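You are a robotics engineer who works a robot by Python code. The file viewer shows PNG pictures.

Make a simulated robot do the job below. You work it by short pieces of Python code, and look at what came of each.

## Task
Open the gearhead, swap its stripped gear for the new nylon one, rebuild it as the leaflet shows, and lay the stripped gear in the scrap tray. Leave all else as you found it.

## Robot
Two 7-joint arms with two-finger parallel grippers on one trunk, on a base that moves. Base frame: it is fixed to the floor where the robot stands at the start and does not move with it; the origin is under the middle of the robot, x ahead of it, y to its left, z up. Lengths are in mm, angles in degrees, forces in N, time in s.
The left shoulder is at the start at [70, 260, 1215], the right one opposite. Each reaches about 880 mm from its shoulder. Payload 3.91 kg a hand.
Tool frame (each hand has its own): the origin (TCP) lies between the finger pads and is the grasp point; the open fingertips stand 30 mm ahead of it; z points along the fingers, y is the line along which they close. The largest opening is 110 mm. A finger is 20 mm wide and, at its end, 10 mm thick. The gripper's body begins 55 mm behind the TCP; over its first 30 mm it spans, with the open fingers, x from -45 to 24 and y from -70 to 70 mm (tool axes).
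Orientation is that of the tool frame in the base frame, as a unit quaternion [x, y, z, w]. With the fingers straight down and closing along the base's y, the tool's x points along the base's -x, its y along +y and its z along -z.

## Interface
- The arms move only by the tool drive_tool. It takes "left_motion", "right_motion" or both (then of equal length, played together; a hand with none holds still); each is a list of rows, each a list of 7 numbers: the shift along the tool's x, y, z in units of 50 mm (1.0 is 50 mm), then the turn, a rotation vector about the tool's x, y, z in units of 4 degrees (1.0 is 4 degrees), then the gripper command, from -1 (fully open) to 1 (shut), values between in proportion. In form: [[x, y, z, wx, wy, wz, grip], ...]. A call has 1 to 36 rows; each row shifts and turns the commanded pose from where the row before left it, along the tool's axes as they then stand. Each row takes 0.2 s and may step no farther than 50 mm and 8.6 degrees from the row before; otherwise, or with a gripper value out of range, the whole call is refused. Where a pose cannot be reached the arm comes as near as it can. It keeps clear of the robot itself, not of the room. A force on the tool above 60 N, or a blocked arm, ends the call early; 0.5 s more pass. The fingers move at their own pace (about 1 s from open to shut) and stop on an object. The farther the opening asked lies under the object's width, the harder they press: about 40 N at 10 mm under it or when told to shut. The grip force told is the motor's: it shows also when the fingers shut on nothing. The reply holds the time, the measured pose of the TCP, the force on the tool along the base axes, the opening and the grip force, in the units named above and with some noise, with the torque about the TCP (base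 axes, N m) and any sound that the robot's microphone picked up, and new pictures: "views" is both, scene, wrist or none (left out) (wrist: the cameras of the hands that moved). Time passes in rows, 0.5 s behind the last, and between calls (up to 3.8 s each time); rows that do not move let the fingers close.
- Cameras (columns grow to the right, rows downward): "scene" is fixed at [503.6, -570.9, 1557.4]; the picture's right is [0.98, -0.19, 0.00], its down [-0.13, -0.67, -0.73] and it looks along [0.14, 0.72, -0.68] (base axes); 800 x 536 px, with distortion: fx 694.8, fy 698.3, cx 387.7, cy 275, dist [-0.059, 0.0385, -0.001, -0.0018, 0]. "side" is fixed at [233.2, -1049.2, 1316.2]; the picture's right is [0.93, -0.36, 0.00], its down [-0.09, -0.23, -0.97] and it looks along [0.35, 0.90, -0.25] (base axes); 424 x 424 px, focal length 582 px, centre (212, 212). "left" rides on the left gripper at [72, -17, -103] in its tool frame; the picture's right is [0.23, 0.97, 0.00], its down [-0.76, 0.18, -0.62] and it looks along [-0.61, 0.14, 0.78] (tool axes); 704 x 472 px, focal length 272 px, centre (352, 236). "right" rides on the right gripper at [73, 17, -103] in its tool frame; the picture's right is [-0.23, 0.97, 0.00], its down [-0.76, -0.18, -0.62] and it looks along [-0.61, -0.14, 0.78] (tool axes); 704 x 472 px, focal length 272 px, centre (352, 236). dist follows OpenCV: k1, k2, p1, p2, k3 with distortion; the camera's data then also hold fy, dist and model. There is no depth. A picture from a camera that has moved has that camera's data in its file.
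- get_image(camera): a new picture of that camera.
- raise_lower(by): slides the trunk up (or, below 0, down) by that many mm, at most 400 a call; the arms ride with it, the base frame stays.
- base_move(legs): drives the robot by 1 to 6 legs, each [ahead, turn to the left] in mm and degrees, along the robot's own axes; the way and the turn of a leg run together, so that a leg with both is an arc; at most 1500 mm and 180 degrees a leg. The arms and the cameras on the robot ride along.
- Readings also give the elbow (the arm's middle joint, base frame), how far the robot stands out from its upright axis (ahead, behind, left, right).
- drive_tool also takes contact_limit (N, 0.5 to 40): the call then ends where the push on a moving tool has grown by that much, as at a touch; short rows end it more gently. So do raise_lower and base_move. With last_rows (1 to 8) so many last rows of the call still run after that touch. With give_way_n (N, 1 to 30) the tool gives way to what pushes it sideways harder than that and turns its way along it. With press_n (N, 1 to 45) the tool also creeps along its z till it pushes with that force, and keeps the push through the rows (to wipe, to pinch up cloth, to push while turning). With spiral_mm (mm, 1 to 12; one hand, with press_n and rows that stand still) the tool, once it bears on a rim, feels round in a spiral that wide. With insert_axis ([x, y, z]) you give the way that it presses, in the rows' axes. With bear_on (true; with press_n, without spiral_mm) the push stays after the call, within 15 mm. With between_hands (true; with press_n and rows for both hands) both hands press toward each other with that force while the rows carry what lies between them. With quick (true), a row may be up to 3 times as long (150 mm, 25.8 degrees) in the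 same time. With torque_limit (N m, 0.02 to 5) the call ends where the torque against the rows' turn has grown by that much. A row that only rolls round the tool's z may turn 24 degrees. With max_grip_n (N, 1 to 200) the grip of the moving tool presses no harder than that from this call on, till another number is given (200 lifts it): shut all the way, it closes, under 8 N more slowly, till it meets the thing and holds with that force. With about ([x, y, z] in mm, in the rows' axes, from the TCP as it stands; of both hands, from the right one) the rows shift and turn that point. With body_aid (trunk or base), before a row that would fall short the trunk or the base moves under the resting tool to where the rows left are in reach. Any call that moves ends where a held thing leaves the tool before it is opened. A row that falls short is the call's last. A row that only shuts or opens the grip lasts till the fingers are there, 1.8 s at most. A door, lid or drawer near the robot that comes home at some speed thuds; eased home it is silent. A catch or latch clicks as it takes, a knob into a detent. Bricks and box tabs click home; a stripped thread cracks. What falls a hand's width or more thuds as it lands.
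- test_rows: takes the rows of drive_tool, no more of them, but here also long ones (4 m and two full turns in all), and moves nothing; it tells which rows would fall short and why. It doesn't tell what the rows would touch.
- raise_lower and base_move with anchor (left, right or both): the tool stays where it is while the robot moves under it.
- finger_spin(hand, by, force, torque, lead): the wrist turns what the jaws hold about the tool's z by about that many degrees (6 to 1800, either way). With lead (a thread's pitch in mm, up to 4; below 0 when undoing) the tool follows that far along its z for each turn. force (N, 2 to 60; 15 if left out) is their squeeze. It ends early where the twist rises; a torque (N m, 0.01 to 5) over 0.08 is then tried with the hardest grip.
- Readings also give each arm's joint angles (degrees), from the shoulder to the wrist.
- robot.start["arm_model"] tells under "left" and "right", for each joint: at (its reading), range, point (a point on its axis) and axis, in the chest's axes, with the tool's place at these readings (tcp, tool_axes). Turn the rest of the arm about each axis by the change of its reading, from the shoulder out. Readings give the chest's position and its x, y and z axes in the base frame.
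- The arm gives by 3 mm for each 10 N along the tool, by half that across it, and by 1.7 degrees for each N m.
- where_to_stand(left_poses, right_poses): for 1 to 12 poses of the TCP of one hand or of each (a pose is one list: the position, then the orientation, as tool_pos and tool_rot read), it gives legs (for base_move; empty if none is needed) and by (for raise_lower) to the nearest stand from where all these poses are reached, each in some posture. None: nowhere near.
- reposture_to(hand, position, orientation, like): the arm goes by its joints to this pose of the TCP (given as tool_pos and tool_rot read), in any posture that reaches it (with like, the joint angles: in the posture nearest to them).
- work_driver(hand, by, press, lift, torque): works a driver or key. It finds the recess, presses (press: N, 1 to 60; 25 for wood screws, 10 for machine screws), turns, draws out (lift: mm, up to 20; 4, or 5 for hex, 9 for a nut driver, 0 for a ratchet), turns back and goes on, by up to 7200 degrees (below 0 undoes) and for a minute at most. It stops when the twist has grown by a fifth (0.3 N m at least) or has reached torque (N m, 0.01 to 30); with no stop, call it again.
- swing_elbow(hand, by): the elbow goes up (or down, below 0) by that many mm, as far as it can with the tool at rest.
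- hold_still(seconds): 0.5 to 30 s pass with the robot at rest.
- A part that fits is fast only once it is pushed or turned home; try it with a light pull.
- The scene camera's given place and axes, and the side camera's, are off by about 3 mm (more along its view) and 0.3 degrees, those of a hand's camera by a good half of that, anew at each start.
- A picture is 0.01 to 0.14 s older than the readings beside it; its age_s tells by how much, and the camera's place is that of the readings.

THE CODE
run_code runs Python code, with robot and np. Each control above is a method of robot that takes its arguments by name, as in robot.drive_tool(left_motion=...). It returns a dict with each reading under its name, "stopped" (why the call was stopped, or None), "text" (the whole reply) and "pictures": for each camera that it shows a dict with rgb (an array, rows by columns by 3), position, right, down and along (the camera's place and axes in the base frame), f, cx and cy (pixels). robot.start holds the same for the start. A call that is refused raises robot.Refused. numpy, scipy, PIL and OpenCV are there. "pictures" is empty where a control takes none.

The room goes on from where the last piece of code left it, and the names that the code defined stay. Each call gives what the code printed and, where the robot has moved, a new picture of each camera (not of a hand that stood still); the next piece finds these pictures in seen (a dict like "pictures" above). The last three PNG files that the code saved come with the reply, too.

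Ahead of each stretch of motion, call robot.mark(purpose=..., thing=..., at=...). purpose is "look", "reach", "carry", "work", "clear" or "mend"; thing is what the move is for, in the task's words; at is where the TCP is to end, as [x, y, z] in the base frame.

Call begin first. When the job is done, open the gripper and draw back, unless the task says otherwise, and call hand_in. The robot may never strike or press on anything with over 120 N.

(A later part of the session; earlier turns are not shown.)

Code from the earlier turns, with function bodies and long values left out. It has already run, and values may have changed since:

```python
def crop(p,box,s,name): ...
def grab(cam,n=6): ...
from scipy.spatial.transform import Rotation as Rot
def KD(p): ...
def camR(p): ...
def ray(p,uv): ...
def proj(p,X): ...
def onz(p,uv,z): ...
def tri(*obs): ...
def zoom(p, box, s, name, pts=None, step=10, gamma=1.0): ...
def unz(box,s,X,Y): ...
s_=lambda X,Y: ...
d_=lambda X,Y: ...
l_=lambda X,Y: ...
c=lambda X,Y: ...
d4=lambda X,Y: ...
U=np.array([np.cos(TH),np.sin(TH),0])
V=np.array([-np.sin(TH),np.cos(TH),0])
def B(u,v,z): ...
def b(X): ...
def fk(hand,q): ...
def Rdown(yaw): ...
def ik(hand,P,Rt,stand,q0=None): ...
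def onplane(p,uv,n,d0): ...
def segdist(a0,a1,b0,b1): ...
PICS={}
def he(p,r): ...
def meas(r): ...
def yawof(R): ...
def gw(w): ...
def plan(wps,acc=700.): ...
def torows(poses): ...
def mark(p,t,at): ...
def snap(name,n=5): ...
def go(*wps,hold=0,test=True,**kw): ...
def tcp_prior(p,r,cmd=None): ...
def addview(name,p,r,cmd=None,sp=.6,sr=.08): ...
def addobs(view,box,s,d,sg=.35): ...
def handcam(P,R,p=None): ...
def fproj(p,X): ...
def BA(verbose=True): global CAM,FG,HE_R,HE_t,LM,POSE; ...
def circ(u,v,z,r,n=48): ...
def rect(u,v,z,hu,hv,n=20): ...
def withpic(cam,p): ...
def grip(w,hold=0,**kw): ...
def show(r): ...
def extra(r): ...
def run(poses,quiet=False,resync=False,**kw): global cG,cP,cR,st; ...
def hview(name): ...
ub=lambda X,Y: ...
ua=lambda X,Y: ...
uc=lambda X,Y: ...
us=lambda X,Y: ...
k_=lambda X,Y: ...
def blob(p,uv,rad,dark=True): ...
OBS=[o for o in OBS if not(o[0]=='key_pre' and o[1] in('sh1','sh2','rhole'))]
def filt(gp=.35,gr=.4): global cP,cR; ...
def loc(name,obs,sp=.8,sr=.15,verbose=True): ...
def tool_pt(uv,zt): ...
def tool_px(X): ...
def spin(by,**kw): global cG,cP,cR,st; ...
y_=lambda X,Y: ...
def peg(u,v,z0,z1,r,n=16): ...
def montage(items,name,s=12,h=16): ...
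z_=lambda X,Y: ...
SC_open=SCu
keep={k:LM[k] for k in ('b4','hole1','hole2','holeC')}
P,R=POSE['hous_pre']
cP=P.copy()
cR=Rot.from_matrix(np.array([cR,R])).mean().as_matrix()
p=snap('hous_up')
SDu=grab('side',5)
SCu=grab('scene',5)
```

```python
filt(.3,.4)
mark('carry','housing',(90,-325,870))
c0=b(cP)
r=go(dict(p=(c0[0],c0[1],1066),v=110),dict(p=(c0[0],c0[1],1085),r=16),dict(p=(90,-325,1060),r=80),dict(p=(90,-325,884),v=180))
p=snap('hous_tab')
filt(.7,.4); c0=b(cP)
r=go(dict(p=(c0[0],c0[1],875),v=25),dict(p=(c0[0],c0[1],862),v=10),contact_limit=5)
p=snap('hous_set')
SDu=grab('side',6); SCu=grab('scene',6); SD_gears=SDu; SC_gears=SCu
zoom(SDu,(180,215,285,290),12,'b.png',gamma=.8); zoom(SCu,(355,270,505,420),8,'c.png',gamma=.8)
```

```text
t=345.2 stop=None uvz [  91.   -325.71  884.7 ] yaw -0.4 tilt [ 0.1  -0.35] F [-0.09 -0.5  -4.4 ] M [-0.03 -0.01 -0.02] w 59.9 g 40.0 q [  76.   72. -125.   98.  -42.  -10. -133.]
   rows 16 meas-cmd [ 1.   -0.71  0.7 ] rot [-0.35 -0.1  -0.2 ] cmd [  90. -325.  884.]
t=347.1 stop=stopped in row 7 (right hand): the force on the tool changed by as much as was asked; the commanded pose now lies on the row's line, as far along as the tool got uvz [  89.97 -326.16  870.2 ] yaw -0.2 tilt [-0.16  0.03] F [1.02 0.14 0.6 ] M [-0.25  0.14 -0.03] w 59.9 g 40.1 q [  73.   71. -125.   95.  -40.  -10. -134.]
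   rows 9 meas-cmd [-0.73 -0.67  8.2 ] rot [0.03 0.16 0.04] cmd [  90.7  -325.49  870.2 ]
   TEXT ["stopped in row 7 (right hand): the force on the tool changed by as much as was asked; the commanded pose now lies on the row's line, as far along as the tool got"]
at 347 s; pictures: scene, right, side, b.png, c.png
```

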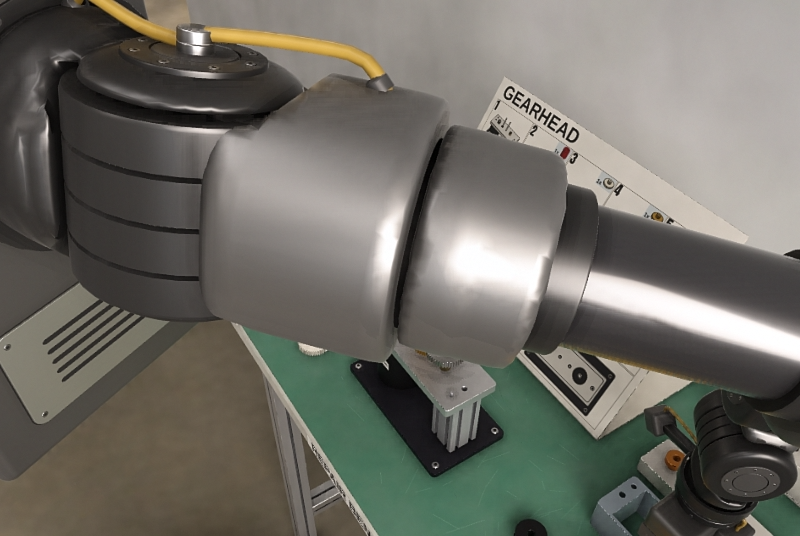

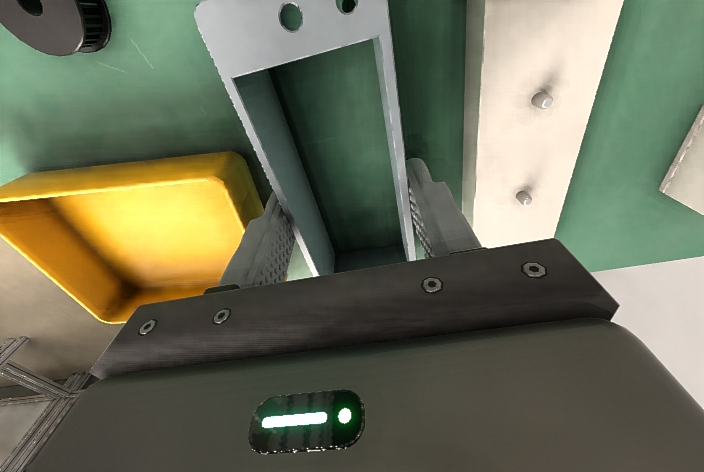

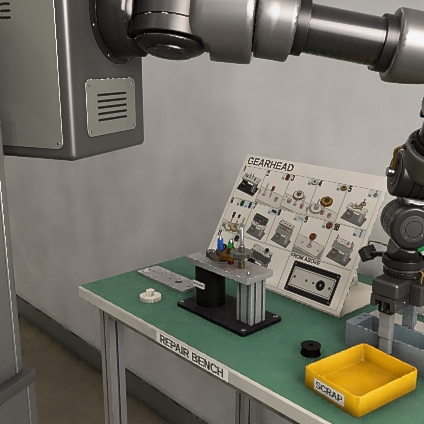

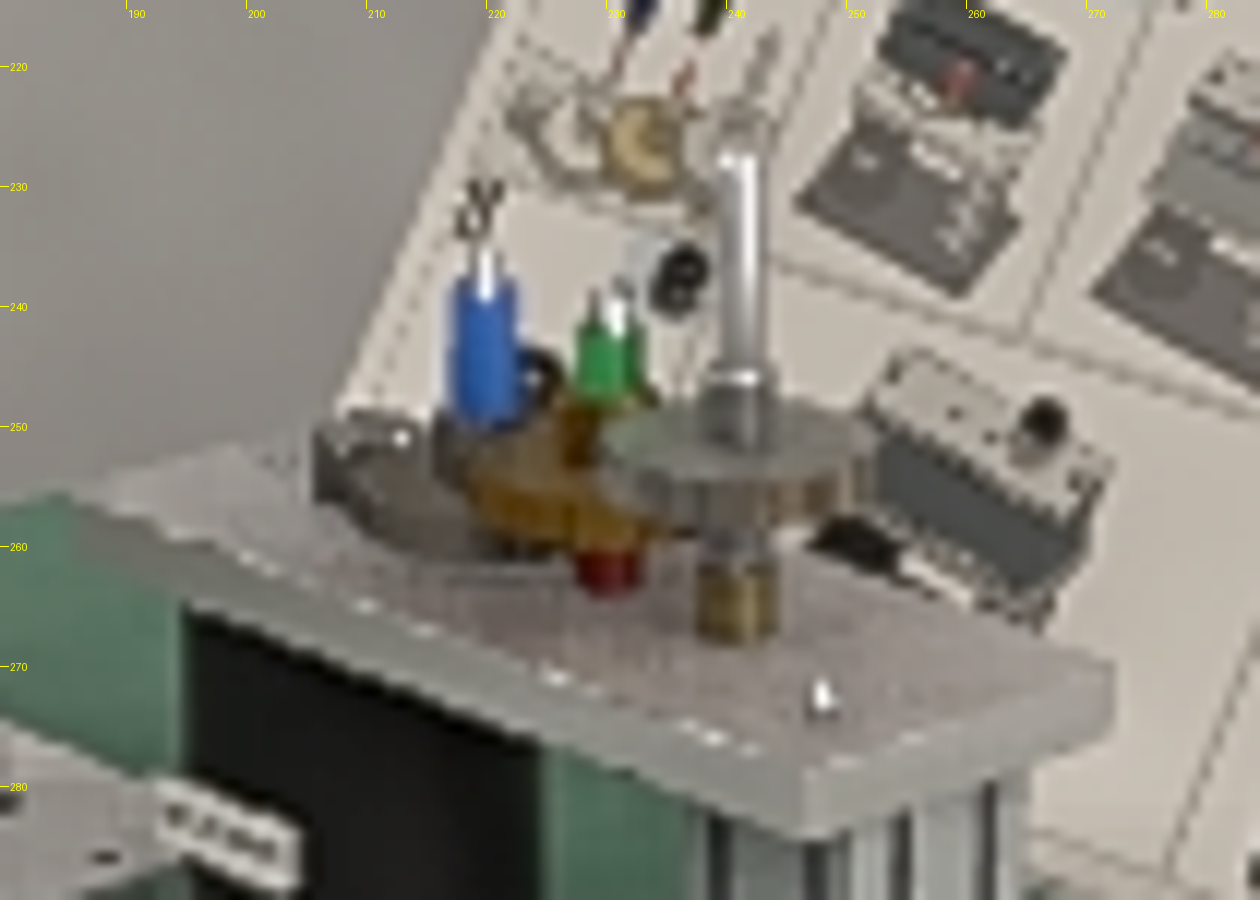

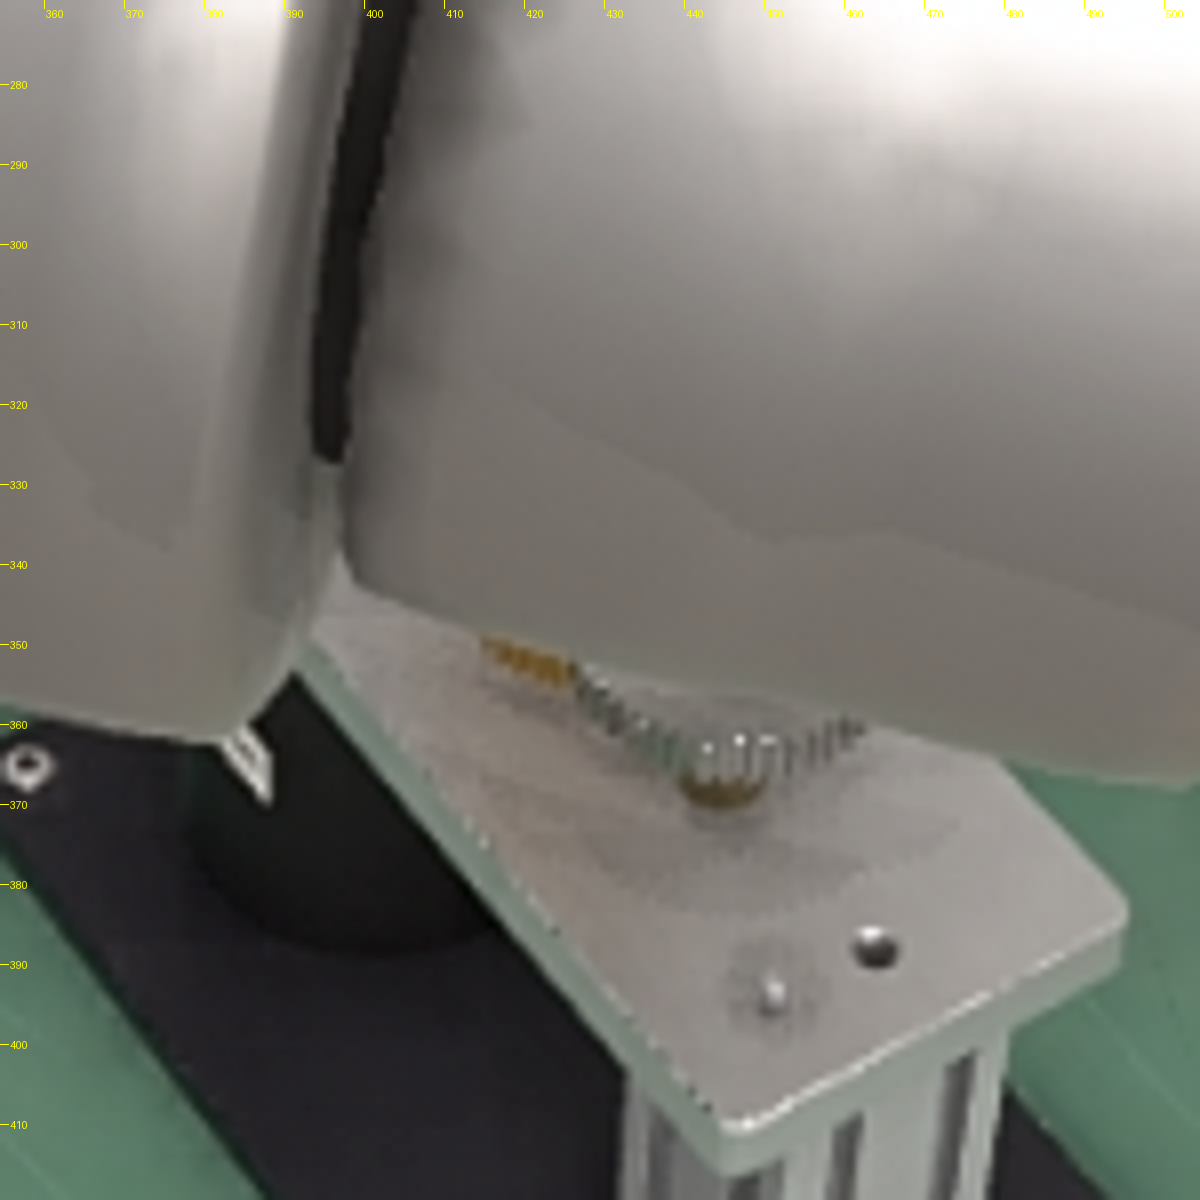

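```python
PA=(-0.5,22.25);PB=(-0.7,-7.75);PC=(-0.85,-37.8);PM=(-0.4,52.1)
def cyl(c,z0,z1,r,n=24): return np.vstack([circ(c[0],c[1],z0,r,n),circ(c[0],c[1],z1,r,n)])
M=np.vstack([cyl(PA,930,938,23.5,40),cyl(PA,950,972,5.5,12),cyl(PB,940,948,23.5,40),cyl(PB,960,972,5.5,12),cyl(PC,950,958,23.5,40),cyl(PC,928,940,6,12),circ(PC[0],PC[1],969,6,12),rect(-0.6,-0.7,928,35,89.5)])
zoom(SD_gears,(200,220,275,285),17,'a.png',fproj(CAM['SD'],M),gamma=.8)
zoom(SC_open,(385,295,480,375),13,'b.png',fproj(CAM['SC'],M),gamma=.7)
zoom(PICS['hous_pre'][0],(290,45,410,250),6.5,'c.png',fproj(CAM['hous_pre'],M),gamma=.7)
```

```text
at 347 s; pictures: a.png, b.png, c.png
```

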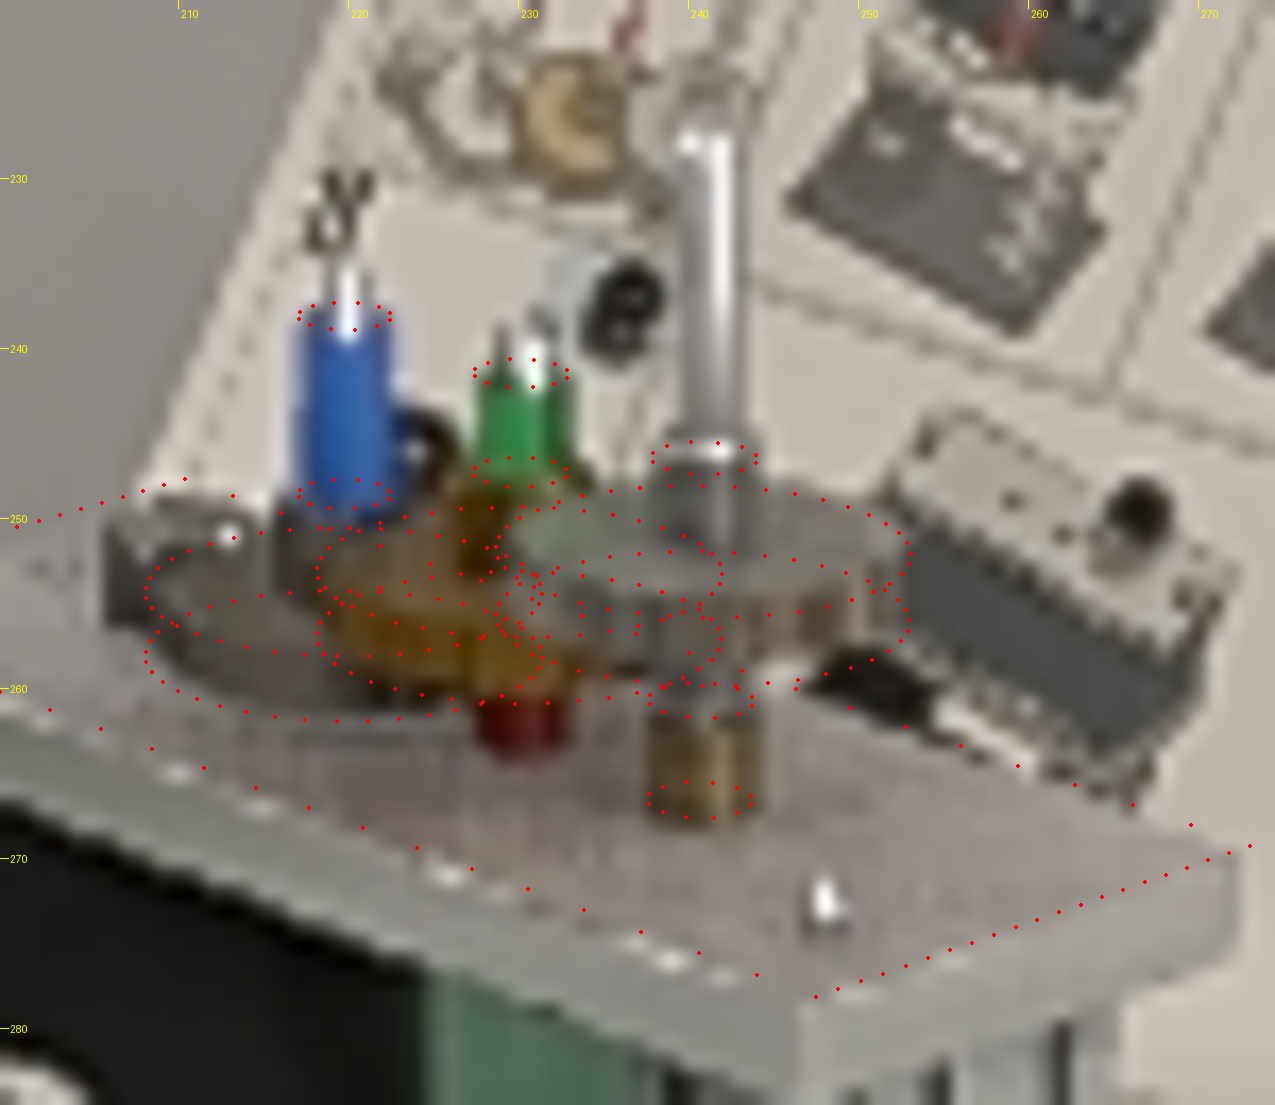

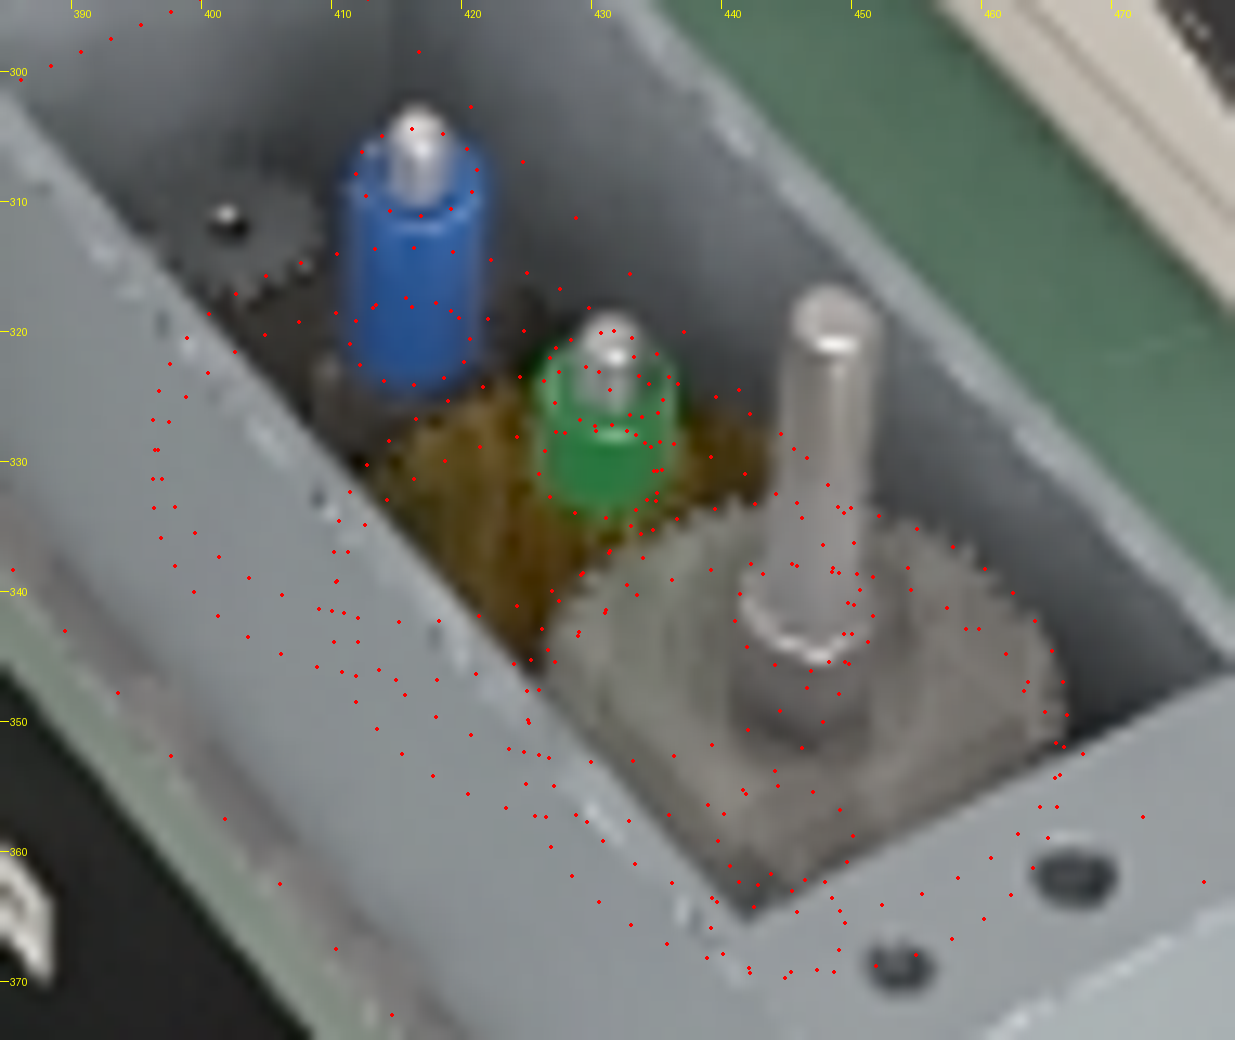

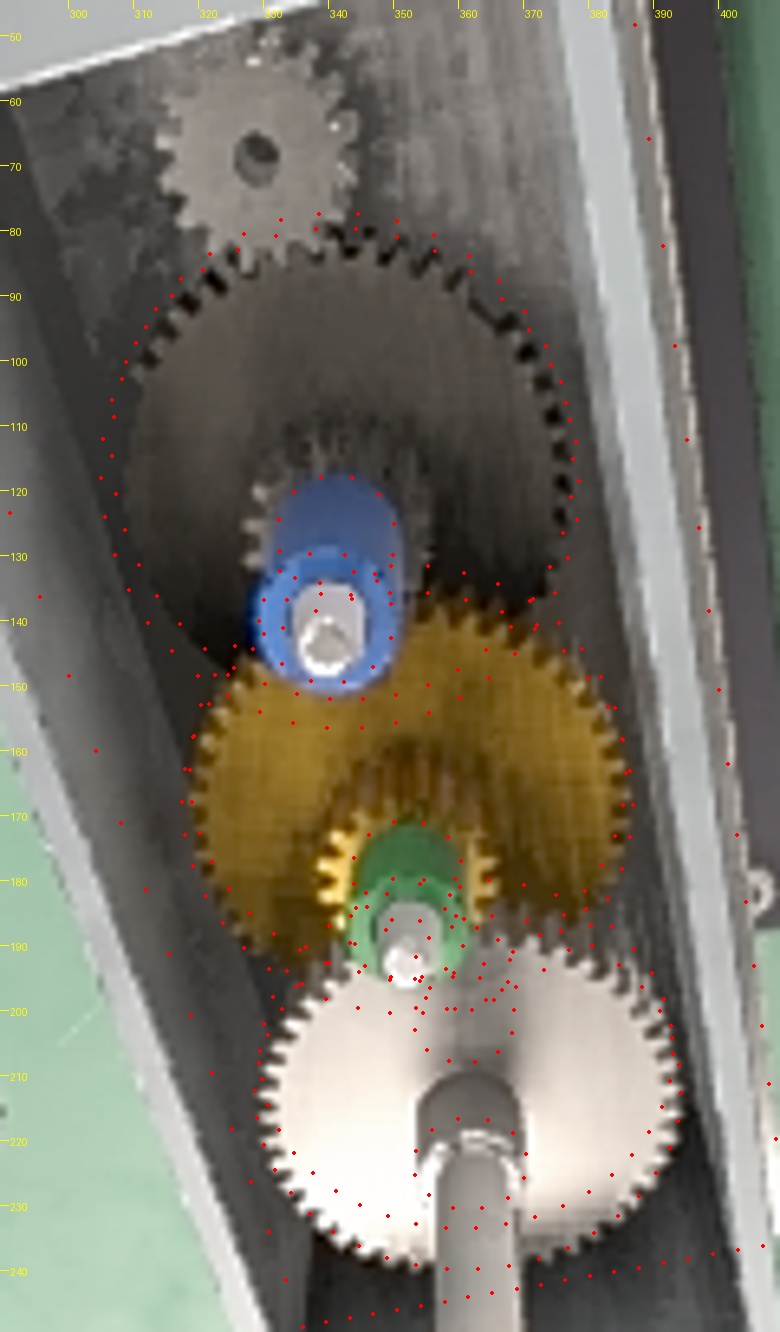

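```python
filt(.4,.3); HOUS=b(cP); print(HOUS,yawof(cR))
mark('clear','housing',(90,-326,930))
r=grip(72,quiet=True); p=snap('hous_rel')
mark('reach','blue spacer',(PA[0],PA[1],986))
c0=b(cP)
r=go(dict(p=(c0[0],c0[1],915),v=160,keep=True),dict(p=(c0[0]-10,c0[1]+25,1060),r=70,w=26),dict(p=(PA[0],PA[1],1062),yaw=0,r=22),dict(p=(PA[0],PA[1],1012),v=120))
p=snap('blue_pre'); zoom(p,(250,20,450,280),5,'a.png',gamma=.8)
SCu=grab('scene',5); zoom(SCu,(355,270,505,420),8,'c.png',gamma=.8)
```

```text
[  90.41 -325.76  870.2 ] -0.23404528282904416
t=351.6 stop=None uvz [  -0.54   21.46 1013.4 ] yaw -0.2 tilt [0.19 0.13] F [0.23 0.87 0.6 ] M [-0.03 -0.01  0.  ] w 25.6 g 0.0 q [  92.   26. -117.  123.  -67.  -13.  -61.]
   rows 15 meas-cmd [-0.04 -0.79  1.4 ] rot [ 0.13 -0.19 -0.2 ] cmd [  -0.5    22.25 1012.  ]
at 352 s; pictures: scene, right, side, a.png, c.png
```

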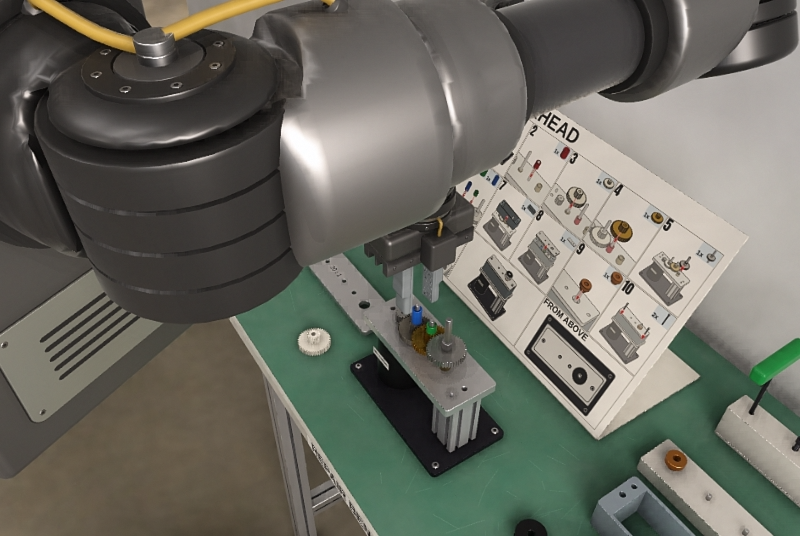

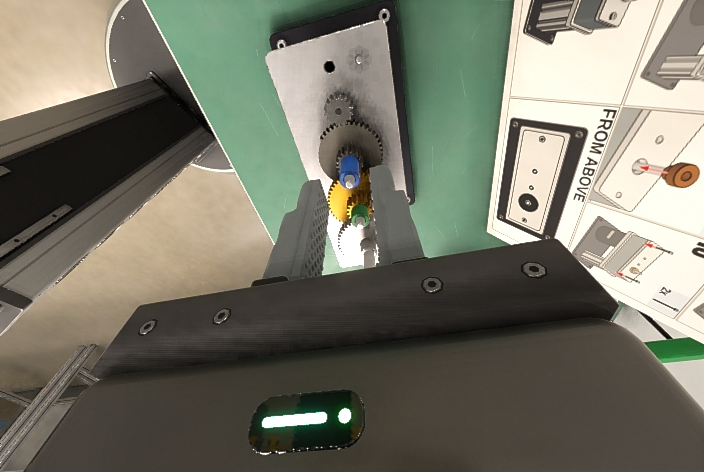

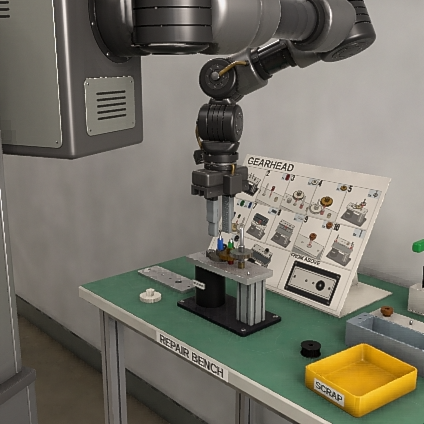

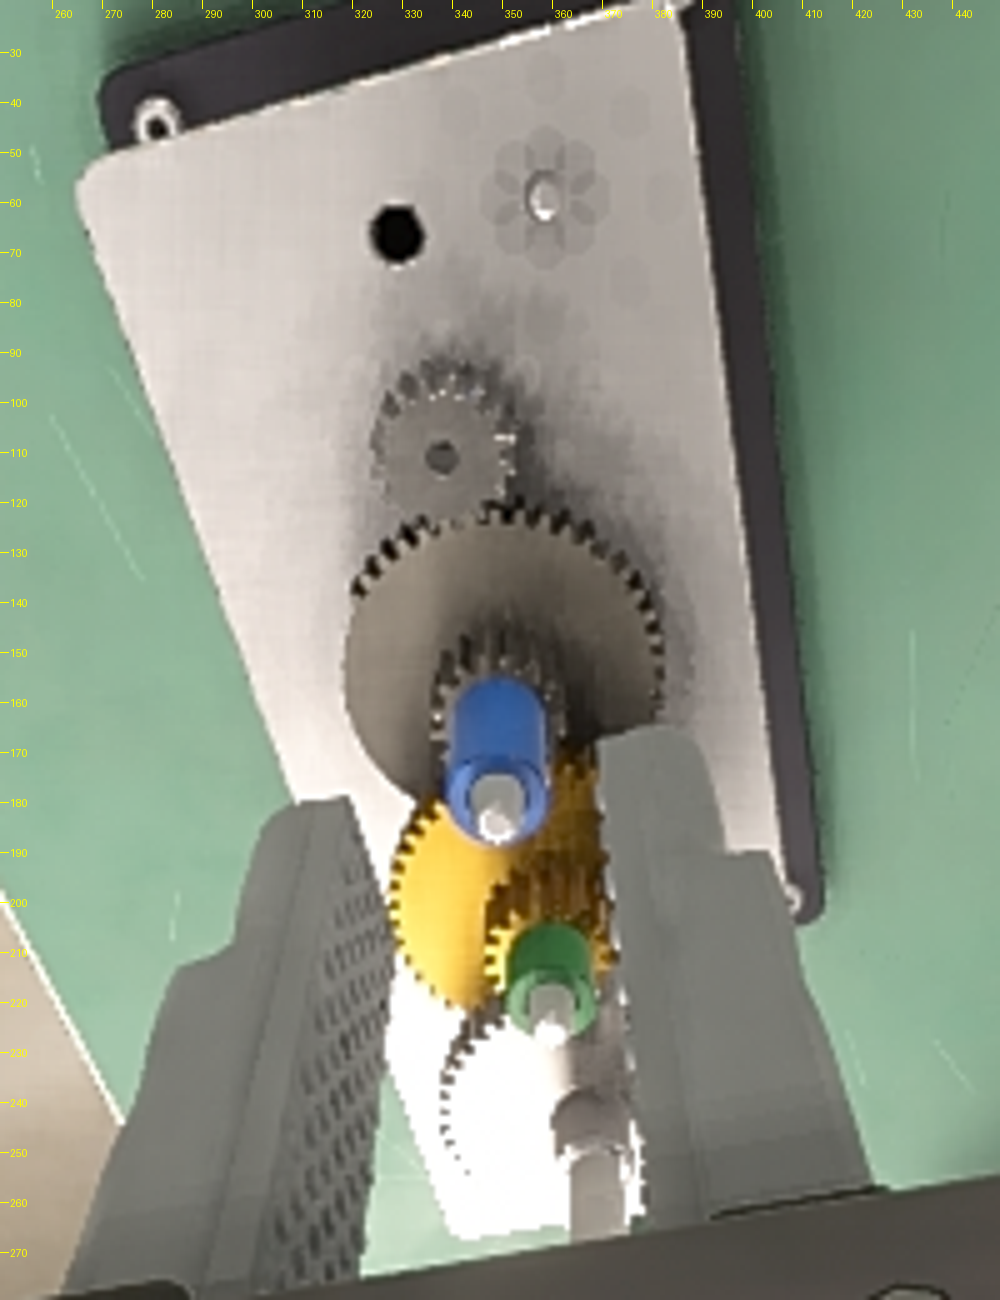

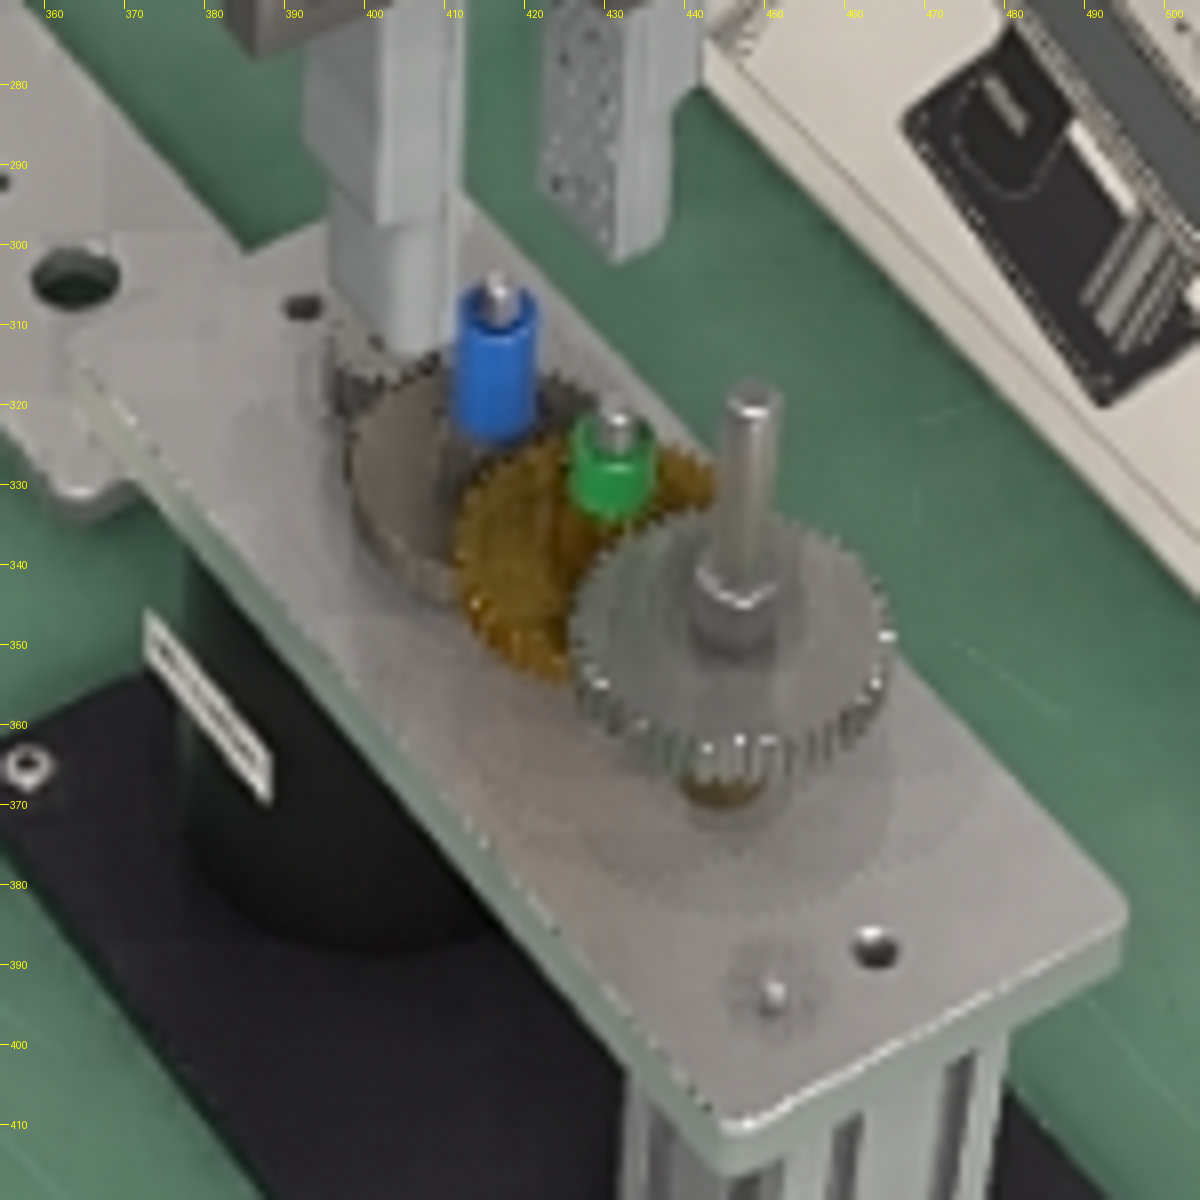

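```python
addview('blue_pre',*PICS['blue_pre'][:2],sp=.8,sr=.12)
p=PICS['blue_pre'][0]
addobs('blue_pre',(250,20),5,dict(pA=(497,823),pB=(551,1028),motor=(442,457),b1=(157,128),T1=(397,234)),.3)
OBS.append(('blue_pre','b4',blob(p,(384,15),3.5),.4))
addview('s1_pre',*PICS['s1_pre'][:2],sp=.8,sr=.12); p1=PICS['s1_pre'][0]
OBS+=[('s1_pre','b4',blob(p1,(392.5,83),3.2),.4),('s1_pre','b1',blob(p1,(305,105),3.2),.4),('s1_pre','gear',blob(p1,(242,22),6),.4),('s1_pre','b3',unz((280,120),8,1040,860),.5)]
addobs('SC',(355,270),8,dict(T1=(303,307)),.3)
keep=dict(LM); BA(False)
for k,v in keep.items(): LM.setdefault(k,v)
print({k:b(LM[k]) for k in ('pA','pB','motor','T1','b1','b4','b3','shaft2','gear')}); P,R=POSE['blue_pre']; print(b(P),yawof(R),np.degrees([R[:,2]@U,R[:,2]@V]),HE_t)
print('T2',b(onz(CAM['SC'],unz((355,270),8,875,947),928)))
def setpose(P,R,w=.5):
    global cP,cR
    cP=P.copy(); cR=Rot.from_rotvec(w*Rot.from_matrix(R@cR.T).as_rotvec()).as_matrix()@cR
setpose(P,R); PA=tuple(b(LM['pA'])[:2]); PB=tuple(b(LM['pB'])[:2])
r=go(dict(p=(PA[0],PA[1],986),yaw=0,v=80))
p=snap('blue_low')
r=grip(0,max_grip_n=25)
p=snap('blue_grip'); zoom(p,(290,130,410,260),8,'a.png',gamma=.8)
```

```text
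{'pA': array([ -0.41,  22.21, 978.43]), 'pB': array([ -0.67,  -7.7 , 978.17]), 'motor': array([ -0.42,  51.98, 939.55]), 'T1': array([ -0.38,  74.42, 927.21]), 'b1': array([-45.59,  89.66, 829.35]), 'b4': array([ 44.62,  89.07, 826.9 ]), 'b3': array([ 44.47, -90.34, 828.69]), 'shaft2': array([  -0.89,  -37.78, 1007.37]), 'gear': array([-73.22, 164.3 , 840.  ])}
[  -1.12   21.76 1013.22] -0.24183762047762558 [0.2  0.11] [  71.04   18.49 -103.36]
T2 [ -1.11 -75.82 928.  ]
t=352.6 stop=None uvz [ -0.72  22.39 984.3 ] yaw 0.3 tilt [0.12 0.22] F [0.02 0.32 0.5 ] M [-0.01  0.    0.  ] w 25.6 g 0.0 q [  88.   25. -118.  120.  -65.  -16.  -65.]
   rows 3 meas-cmd [-0.3   0.18 -1.7 ] rot [ 0.22 -0.12  0.3 ] cmd [ -0.41  22.21 986.  ]
t=353.6 stop=None uvz [ -0.61  22.67 984.6 ] yaw 0.3 tilt [0.12 0.22] F [ 0.22 -0.07  0.02] M [ 0.01  0.04 -0.01] w 10.9 g 23.7 q [  88.   25. -118.  120.  -65.  -16.  -65.]
   rows 1 meas-cmd [-0.19  0.46 -1.4 ] rot [ 0.22 -0.12  0.3 ] cmd [ -0.41  22.21 986.  ]
at 354 s; pictures: scene, right, side, a.png
```

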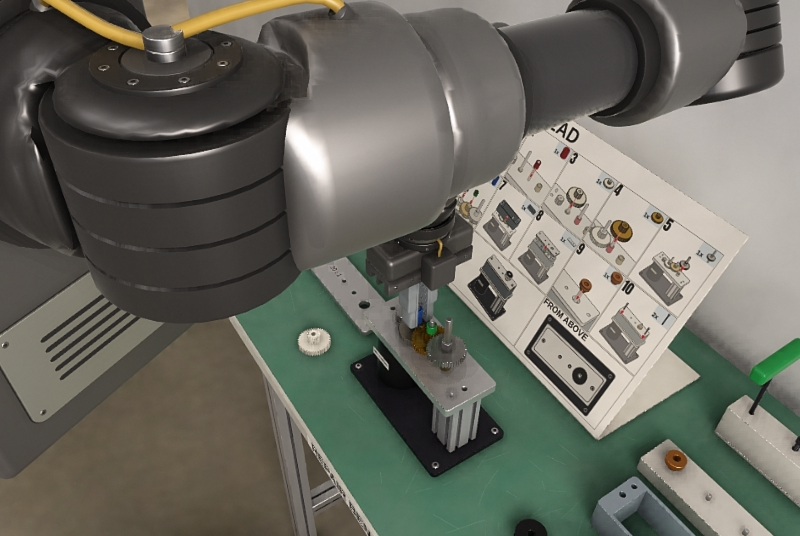

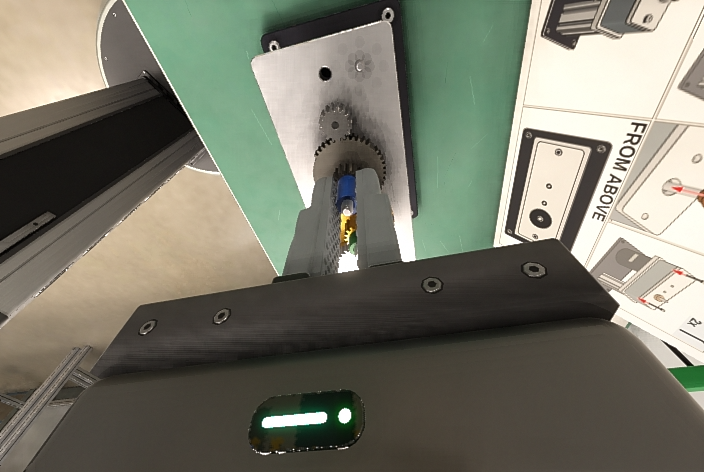

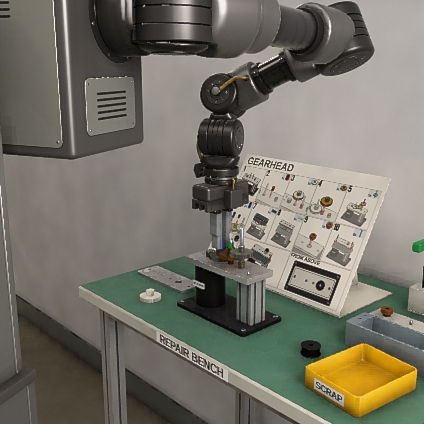

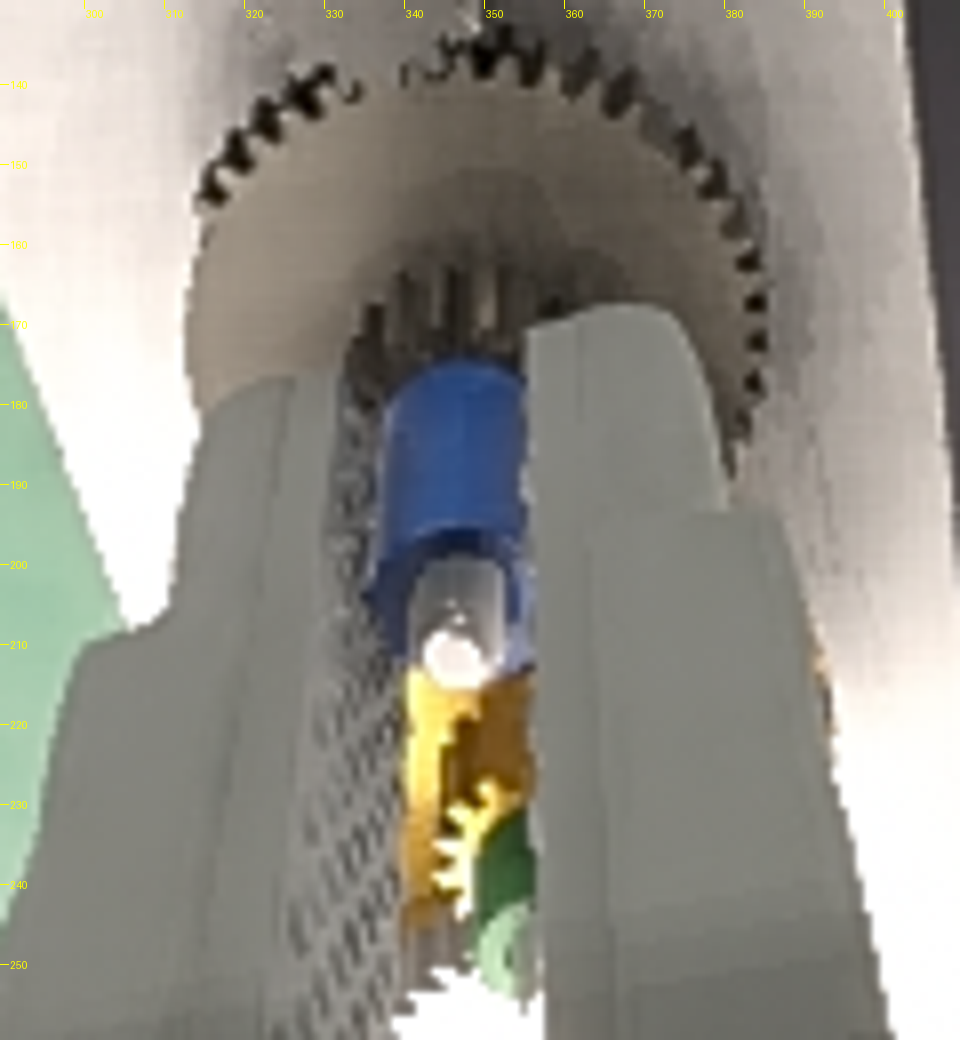

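```python
RAD=dict(T1=4.6,motor=3.2,b1=2.6,b4=2.6,b2=2.6,b3=2.6,rhole=5.5,sh1=5,sh2=5)
def autoloc(name,keys,manual=(),verbose=True,**kw):
    p,r,_,_=PICS[name]; cam=handcam(*tcp_prior(p,r),p)
    for it in range(2):
        obs=[(LM[k] if isinstance(k,str) else k,uv,sg) for k,uv,sg in manual]
        for k in keys:
            q=fproj(cam,LM[k])[0]
            if not(6<q[0]<698 and 6<q[1]<460): continue
            rad=RAD[k]*271.5/((LM[k]-cam['position'])@cam['along'])
            try: obs.append((LM[k],blob(p,q,rad),.25 if k in('T1','rhole') else .45))
            except Exception as e: print('no',k)
        P,R,cam=loc(name,obs,verbose=verbose and it==1,**kw)
    return P,R,cam
z_=lambda X,Y:unz((290,130),8,X,Y)
P,R,cam=autoloc('blue_grip',['T1','motor','b1','b4'],[('pA',z_(453,659),.35)])
GR={}; GR['blue']=(P,R); print('pin in tool',R.T@(B(*PA,949.5)-P))
setpose(P,R,.3); c0=b(cP)
mark('carry','blue spacer',(183.2,-301.3,876))
r=go(dict(p=(c0[0],c0[1],1020),v=70,keep=True),dict(p=(c0[0],c0[1],1065),r=25,keep=True),dict(p=(183.2,-301.3,1020),yaw=0,r=70),dict(p=(183.2,-301.3,897),v=150))
p=snap('blue_peg'); zoom(p,(290,130,410,270),8,'a.png',gamma=.9)
```

```text
loc [ -0.1   21.5  984.68] yaw 0.31 tilt [0.03 0.19] prior [ -0.65  22.19 984.49] res [ 1.2 -0.2 -0.7 -0.1 -0.3  0.6 -0.1 -0.6  0.3  0.8]
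pin in tool [ 0.59 -0.33 35.18]
t=357.5 stop=None uvz [ 184.04 -302.09  897.  ] yaw 0.3 tilt [0.22 0.29] F [ 0.03 -0.76 -0.7 ] M [0.04 0.01 0.04] w 10.9 g 23.8 q [  79.   62. -124.   80.  -46.    2. -135.]
   rows 17 meas-cmd [ 0.84 -0.79  0.  ] rot [ 0.29 -0.22  0.3 ] cmd [ 183.2 -301.3  897. ]
at 357 s; pictures: scene, right, side, a.png
```

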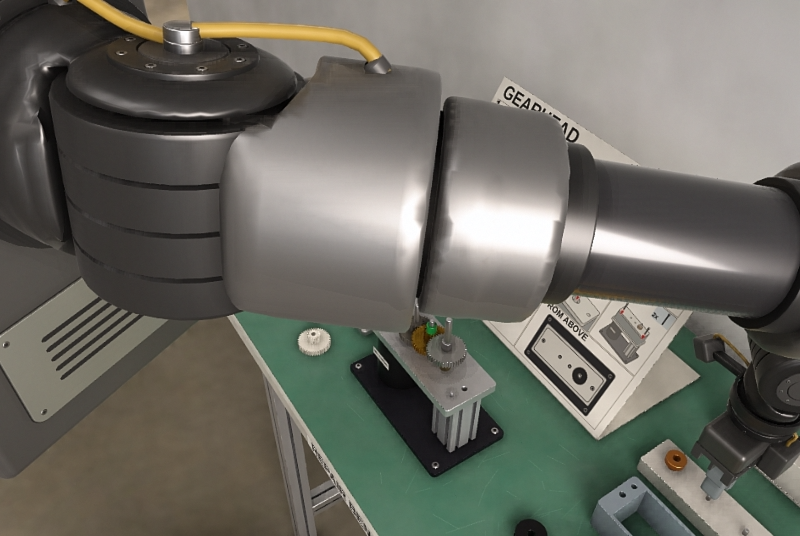

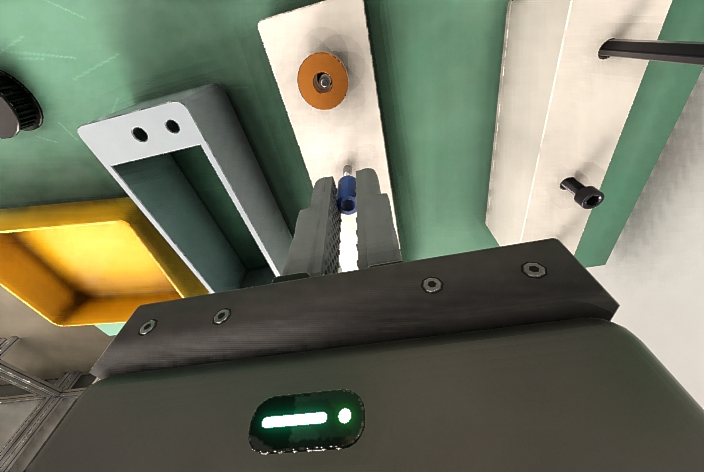

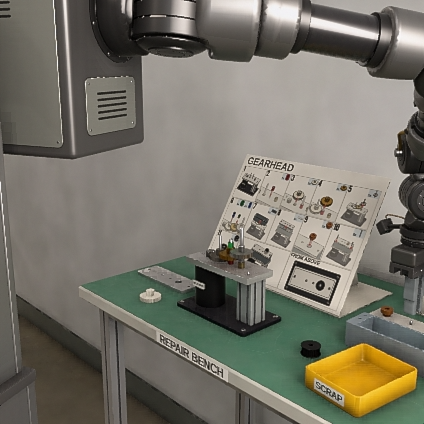

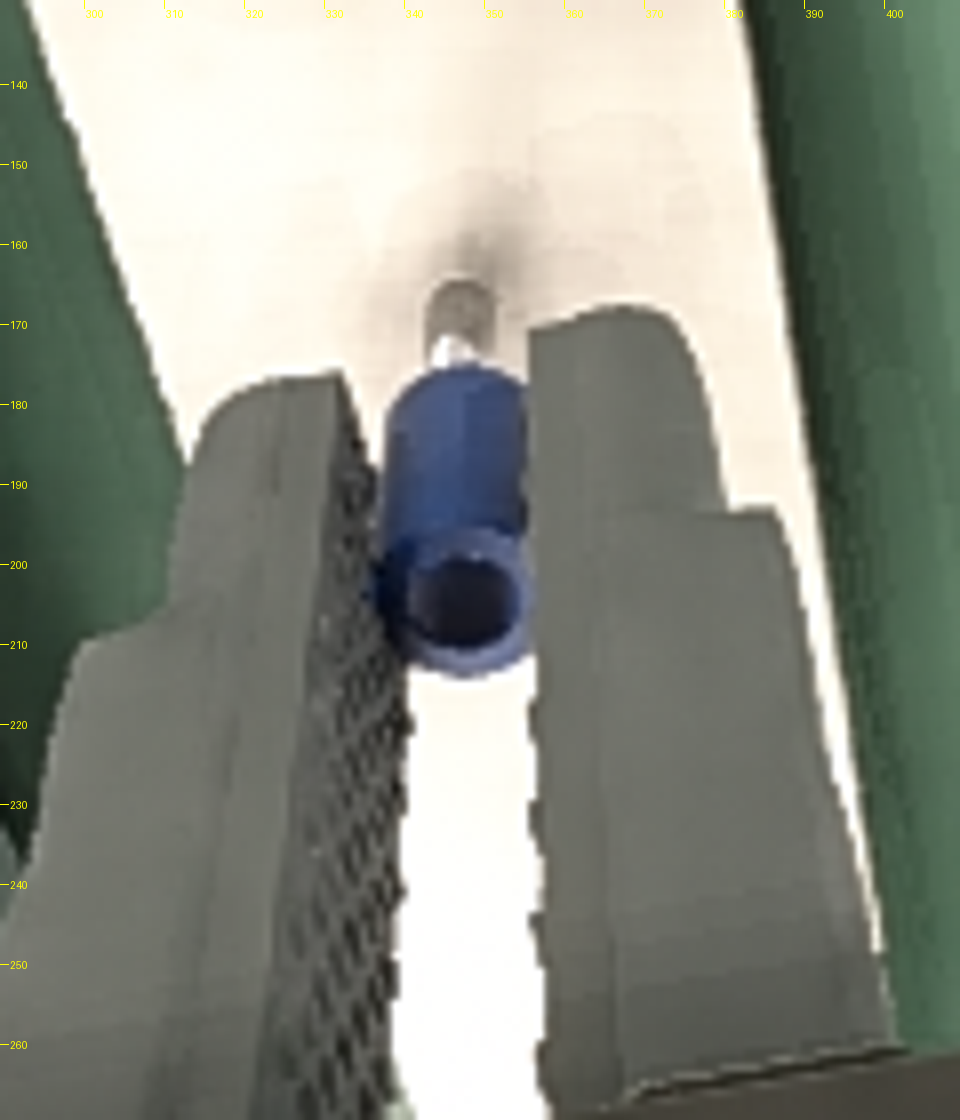

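```python
z_=lambda X,Y:unz((290,130),8,X,Y)
def vpose(name): return tcp_prior(*PICS[name][:2])
P,R=vpose('blue_peg'); hv=handcam(P,R,PICS['blue_peg'][0])
pg=b(onz(hv,z_(460,313),841)); bt=tool_pt(z_(463,602),13.7); print('TCP',b(P),'peg',pg,'bore in tool',bt)
X=b(P+R@np.array([bt[0],bt[1],35.2])); d=pg-X; print(d)
setpose(P,R,.3); c0=b(cP)
r=go(dict(p=(c0[0]+d[0],c0[1]+d[1],889),v=25,keep=True),dict(p=(c0[0]+d[0],c0[1]+d[1],870),v=14,keep=True),contact_limit=2.5)
p=snap('blue_set'); zoom(p,(290,130,410,270),7,'a.png',gamma=.9)
```

```text
TCP [ 184.24 -301.78  896.89] peg [ 183.53 -301.28  841.  ] bore in tool [-0.05 -0.17 13.7 ]
[ -0.66   0.36 -20.69]
t=359.2 stop=stopped in row 6 (right hand): the force on the tool changed by as much as was asked; the commanded pose now lies on the row's line, as far along as the tool got uvz [ 183.33 -299.23  884.5 ] yaw 0.3 tilt [0.22 0.29] F [0.57 0.64 0.9 ] M [-0.    0.02  0.01] w 10.9 g 24.4 q [  77.   60. -124.   78.  -44.    2. -135.]
   rows 9 meas-cmd [-0.25  2.19 14.5 ] rot [ 0.2  -0.16  0.22] cmd [ 183.58 -301.42  884.5 ]
   TEXT ["stopped in row 6 (right hand): the force on the tool changed by as much as was asked; the commanded pose now lies on the row's line, as far along as the tool got"]
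at 359 s; pictures: scene, right, side, a.png
```

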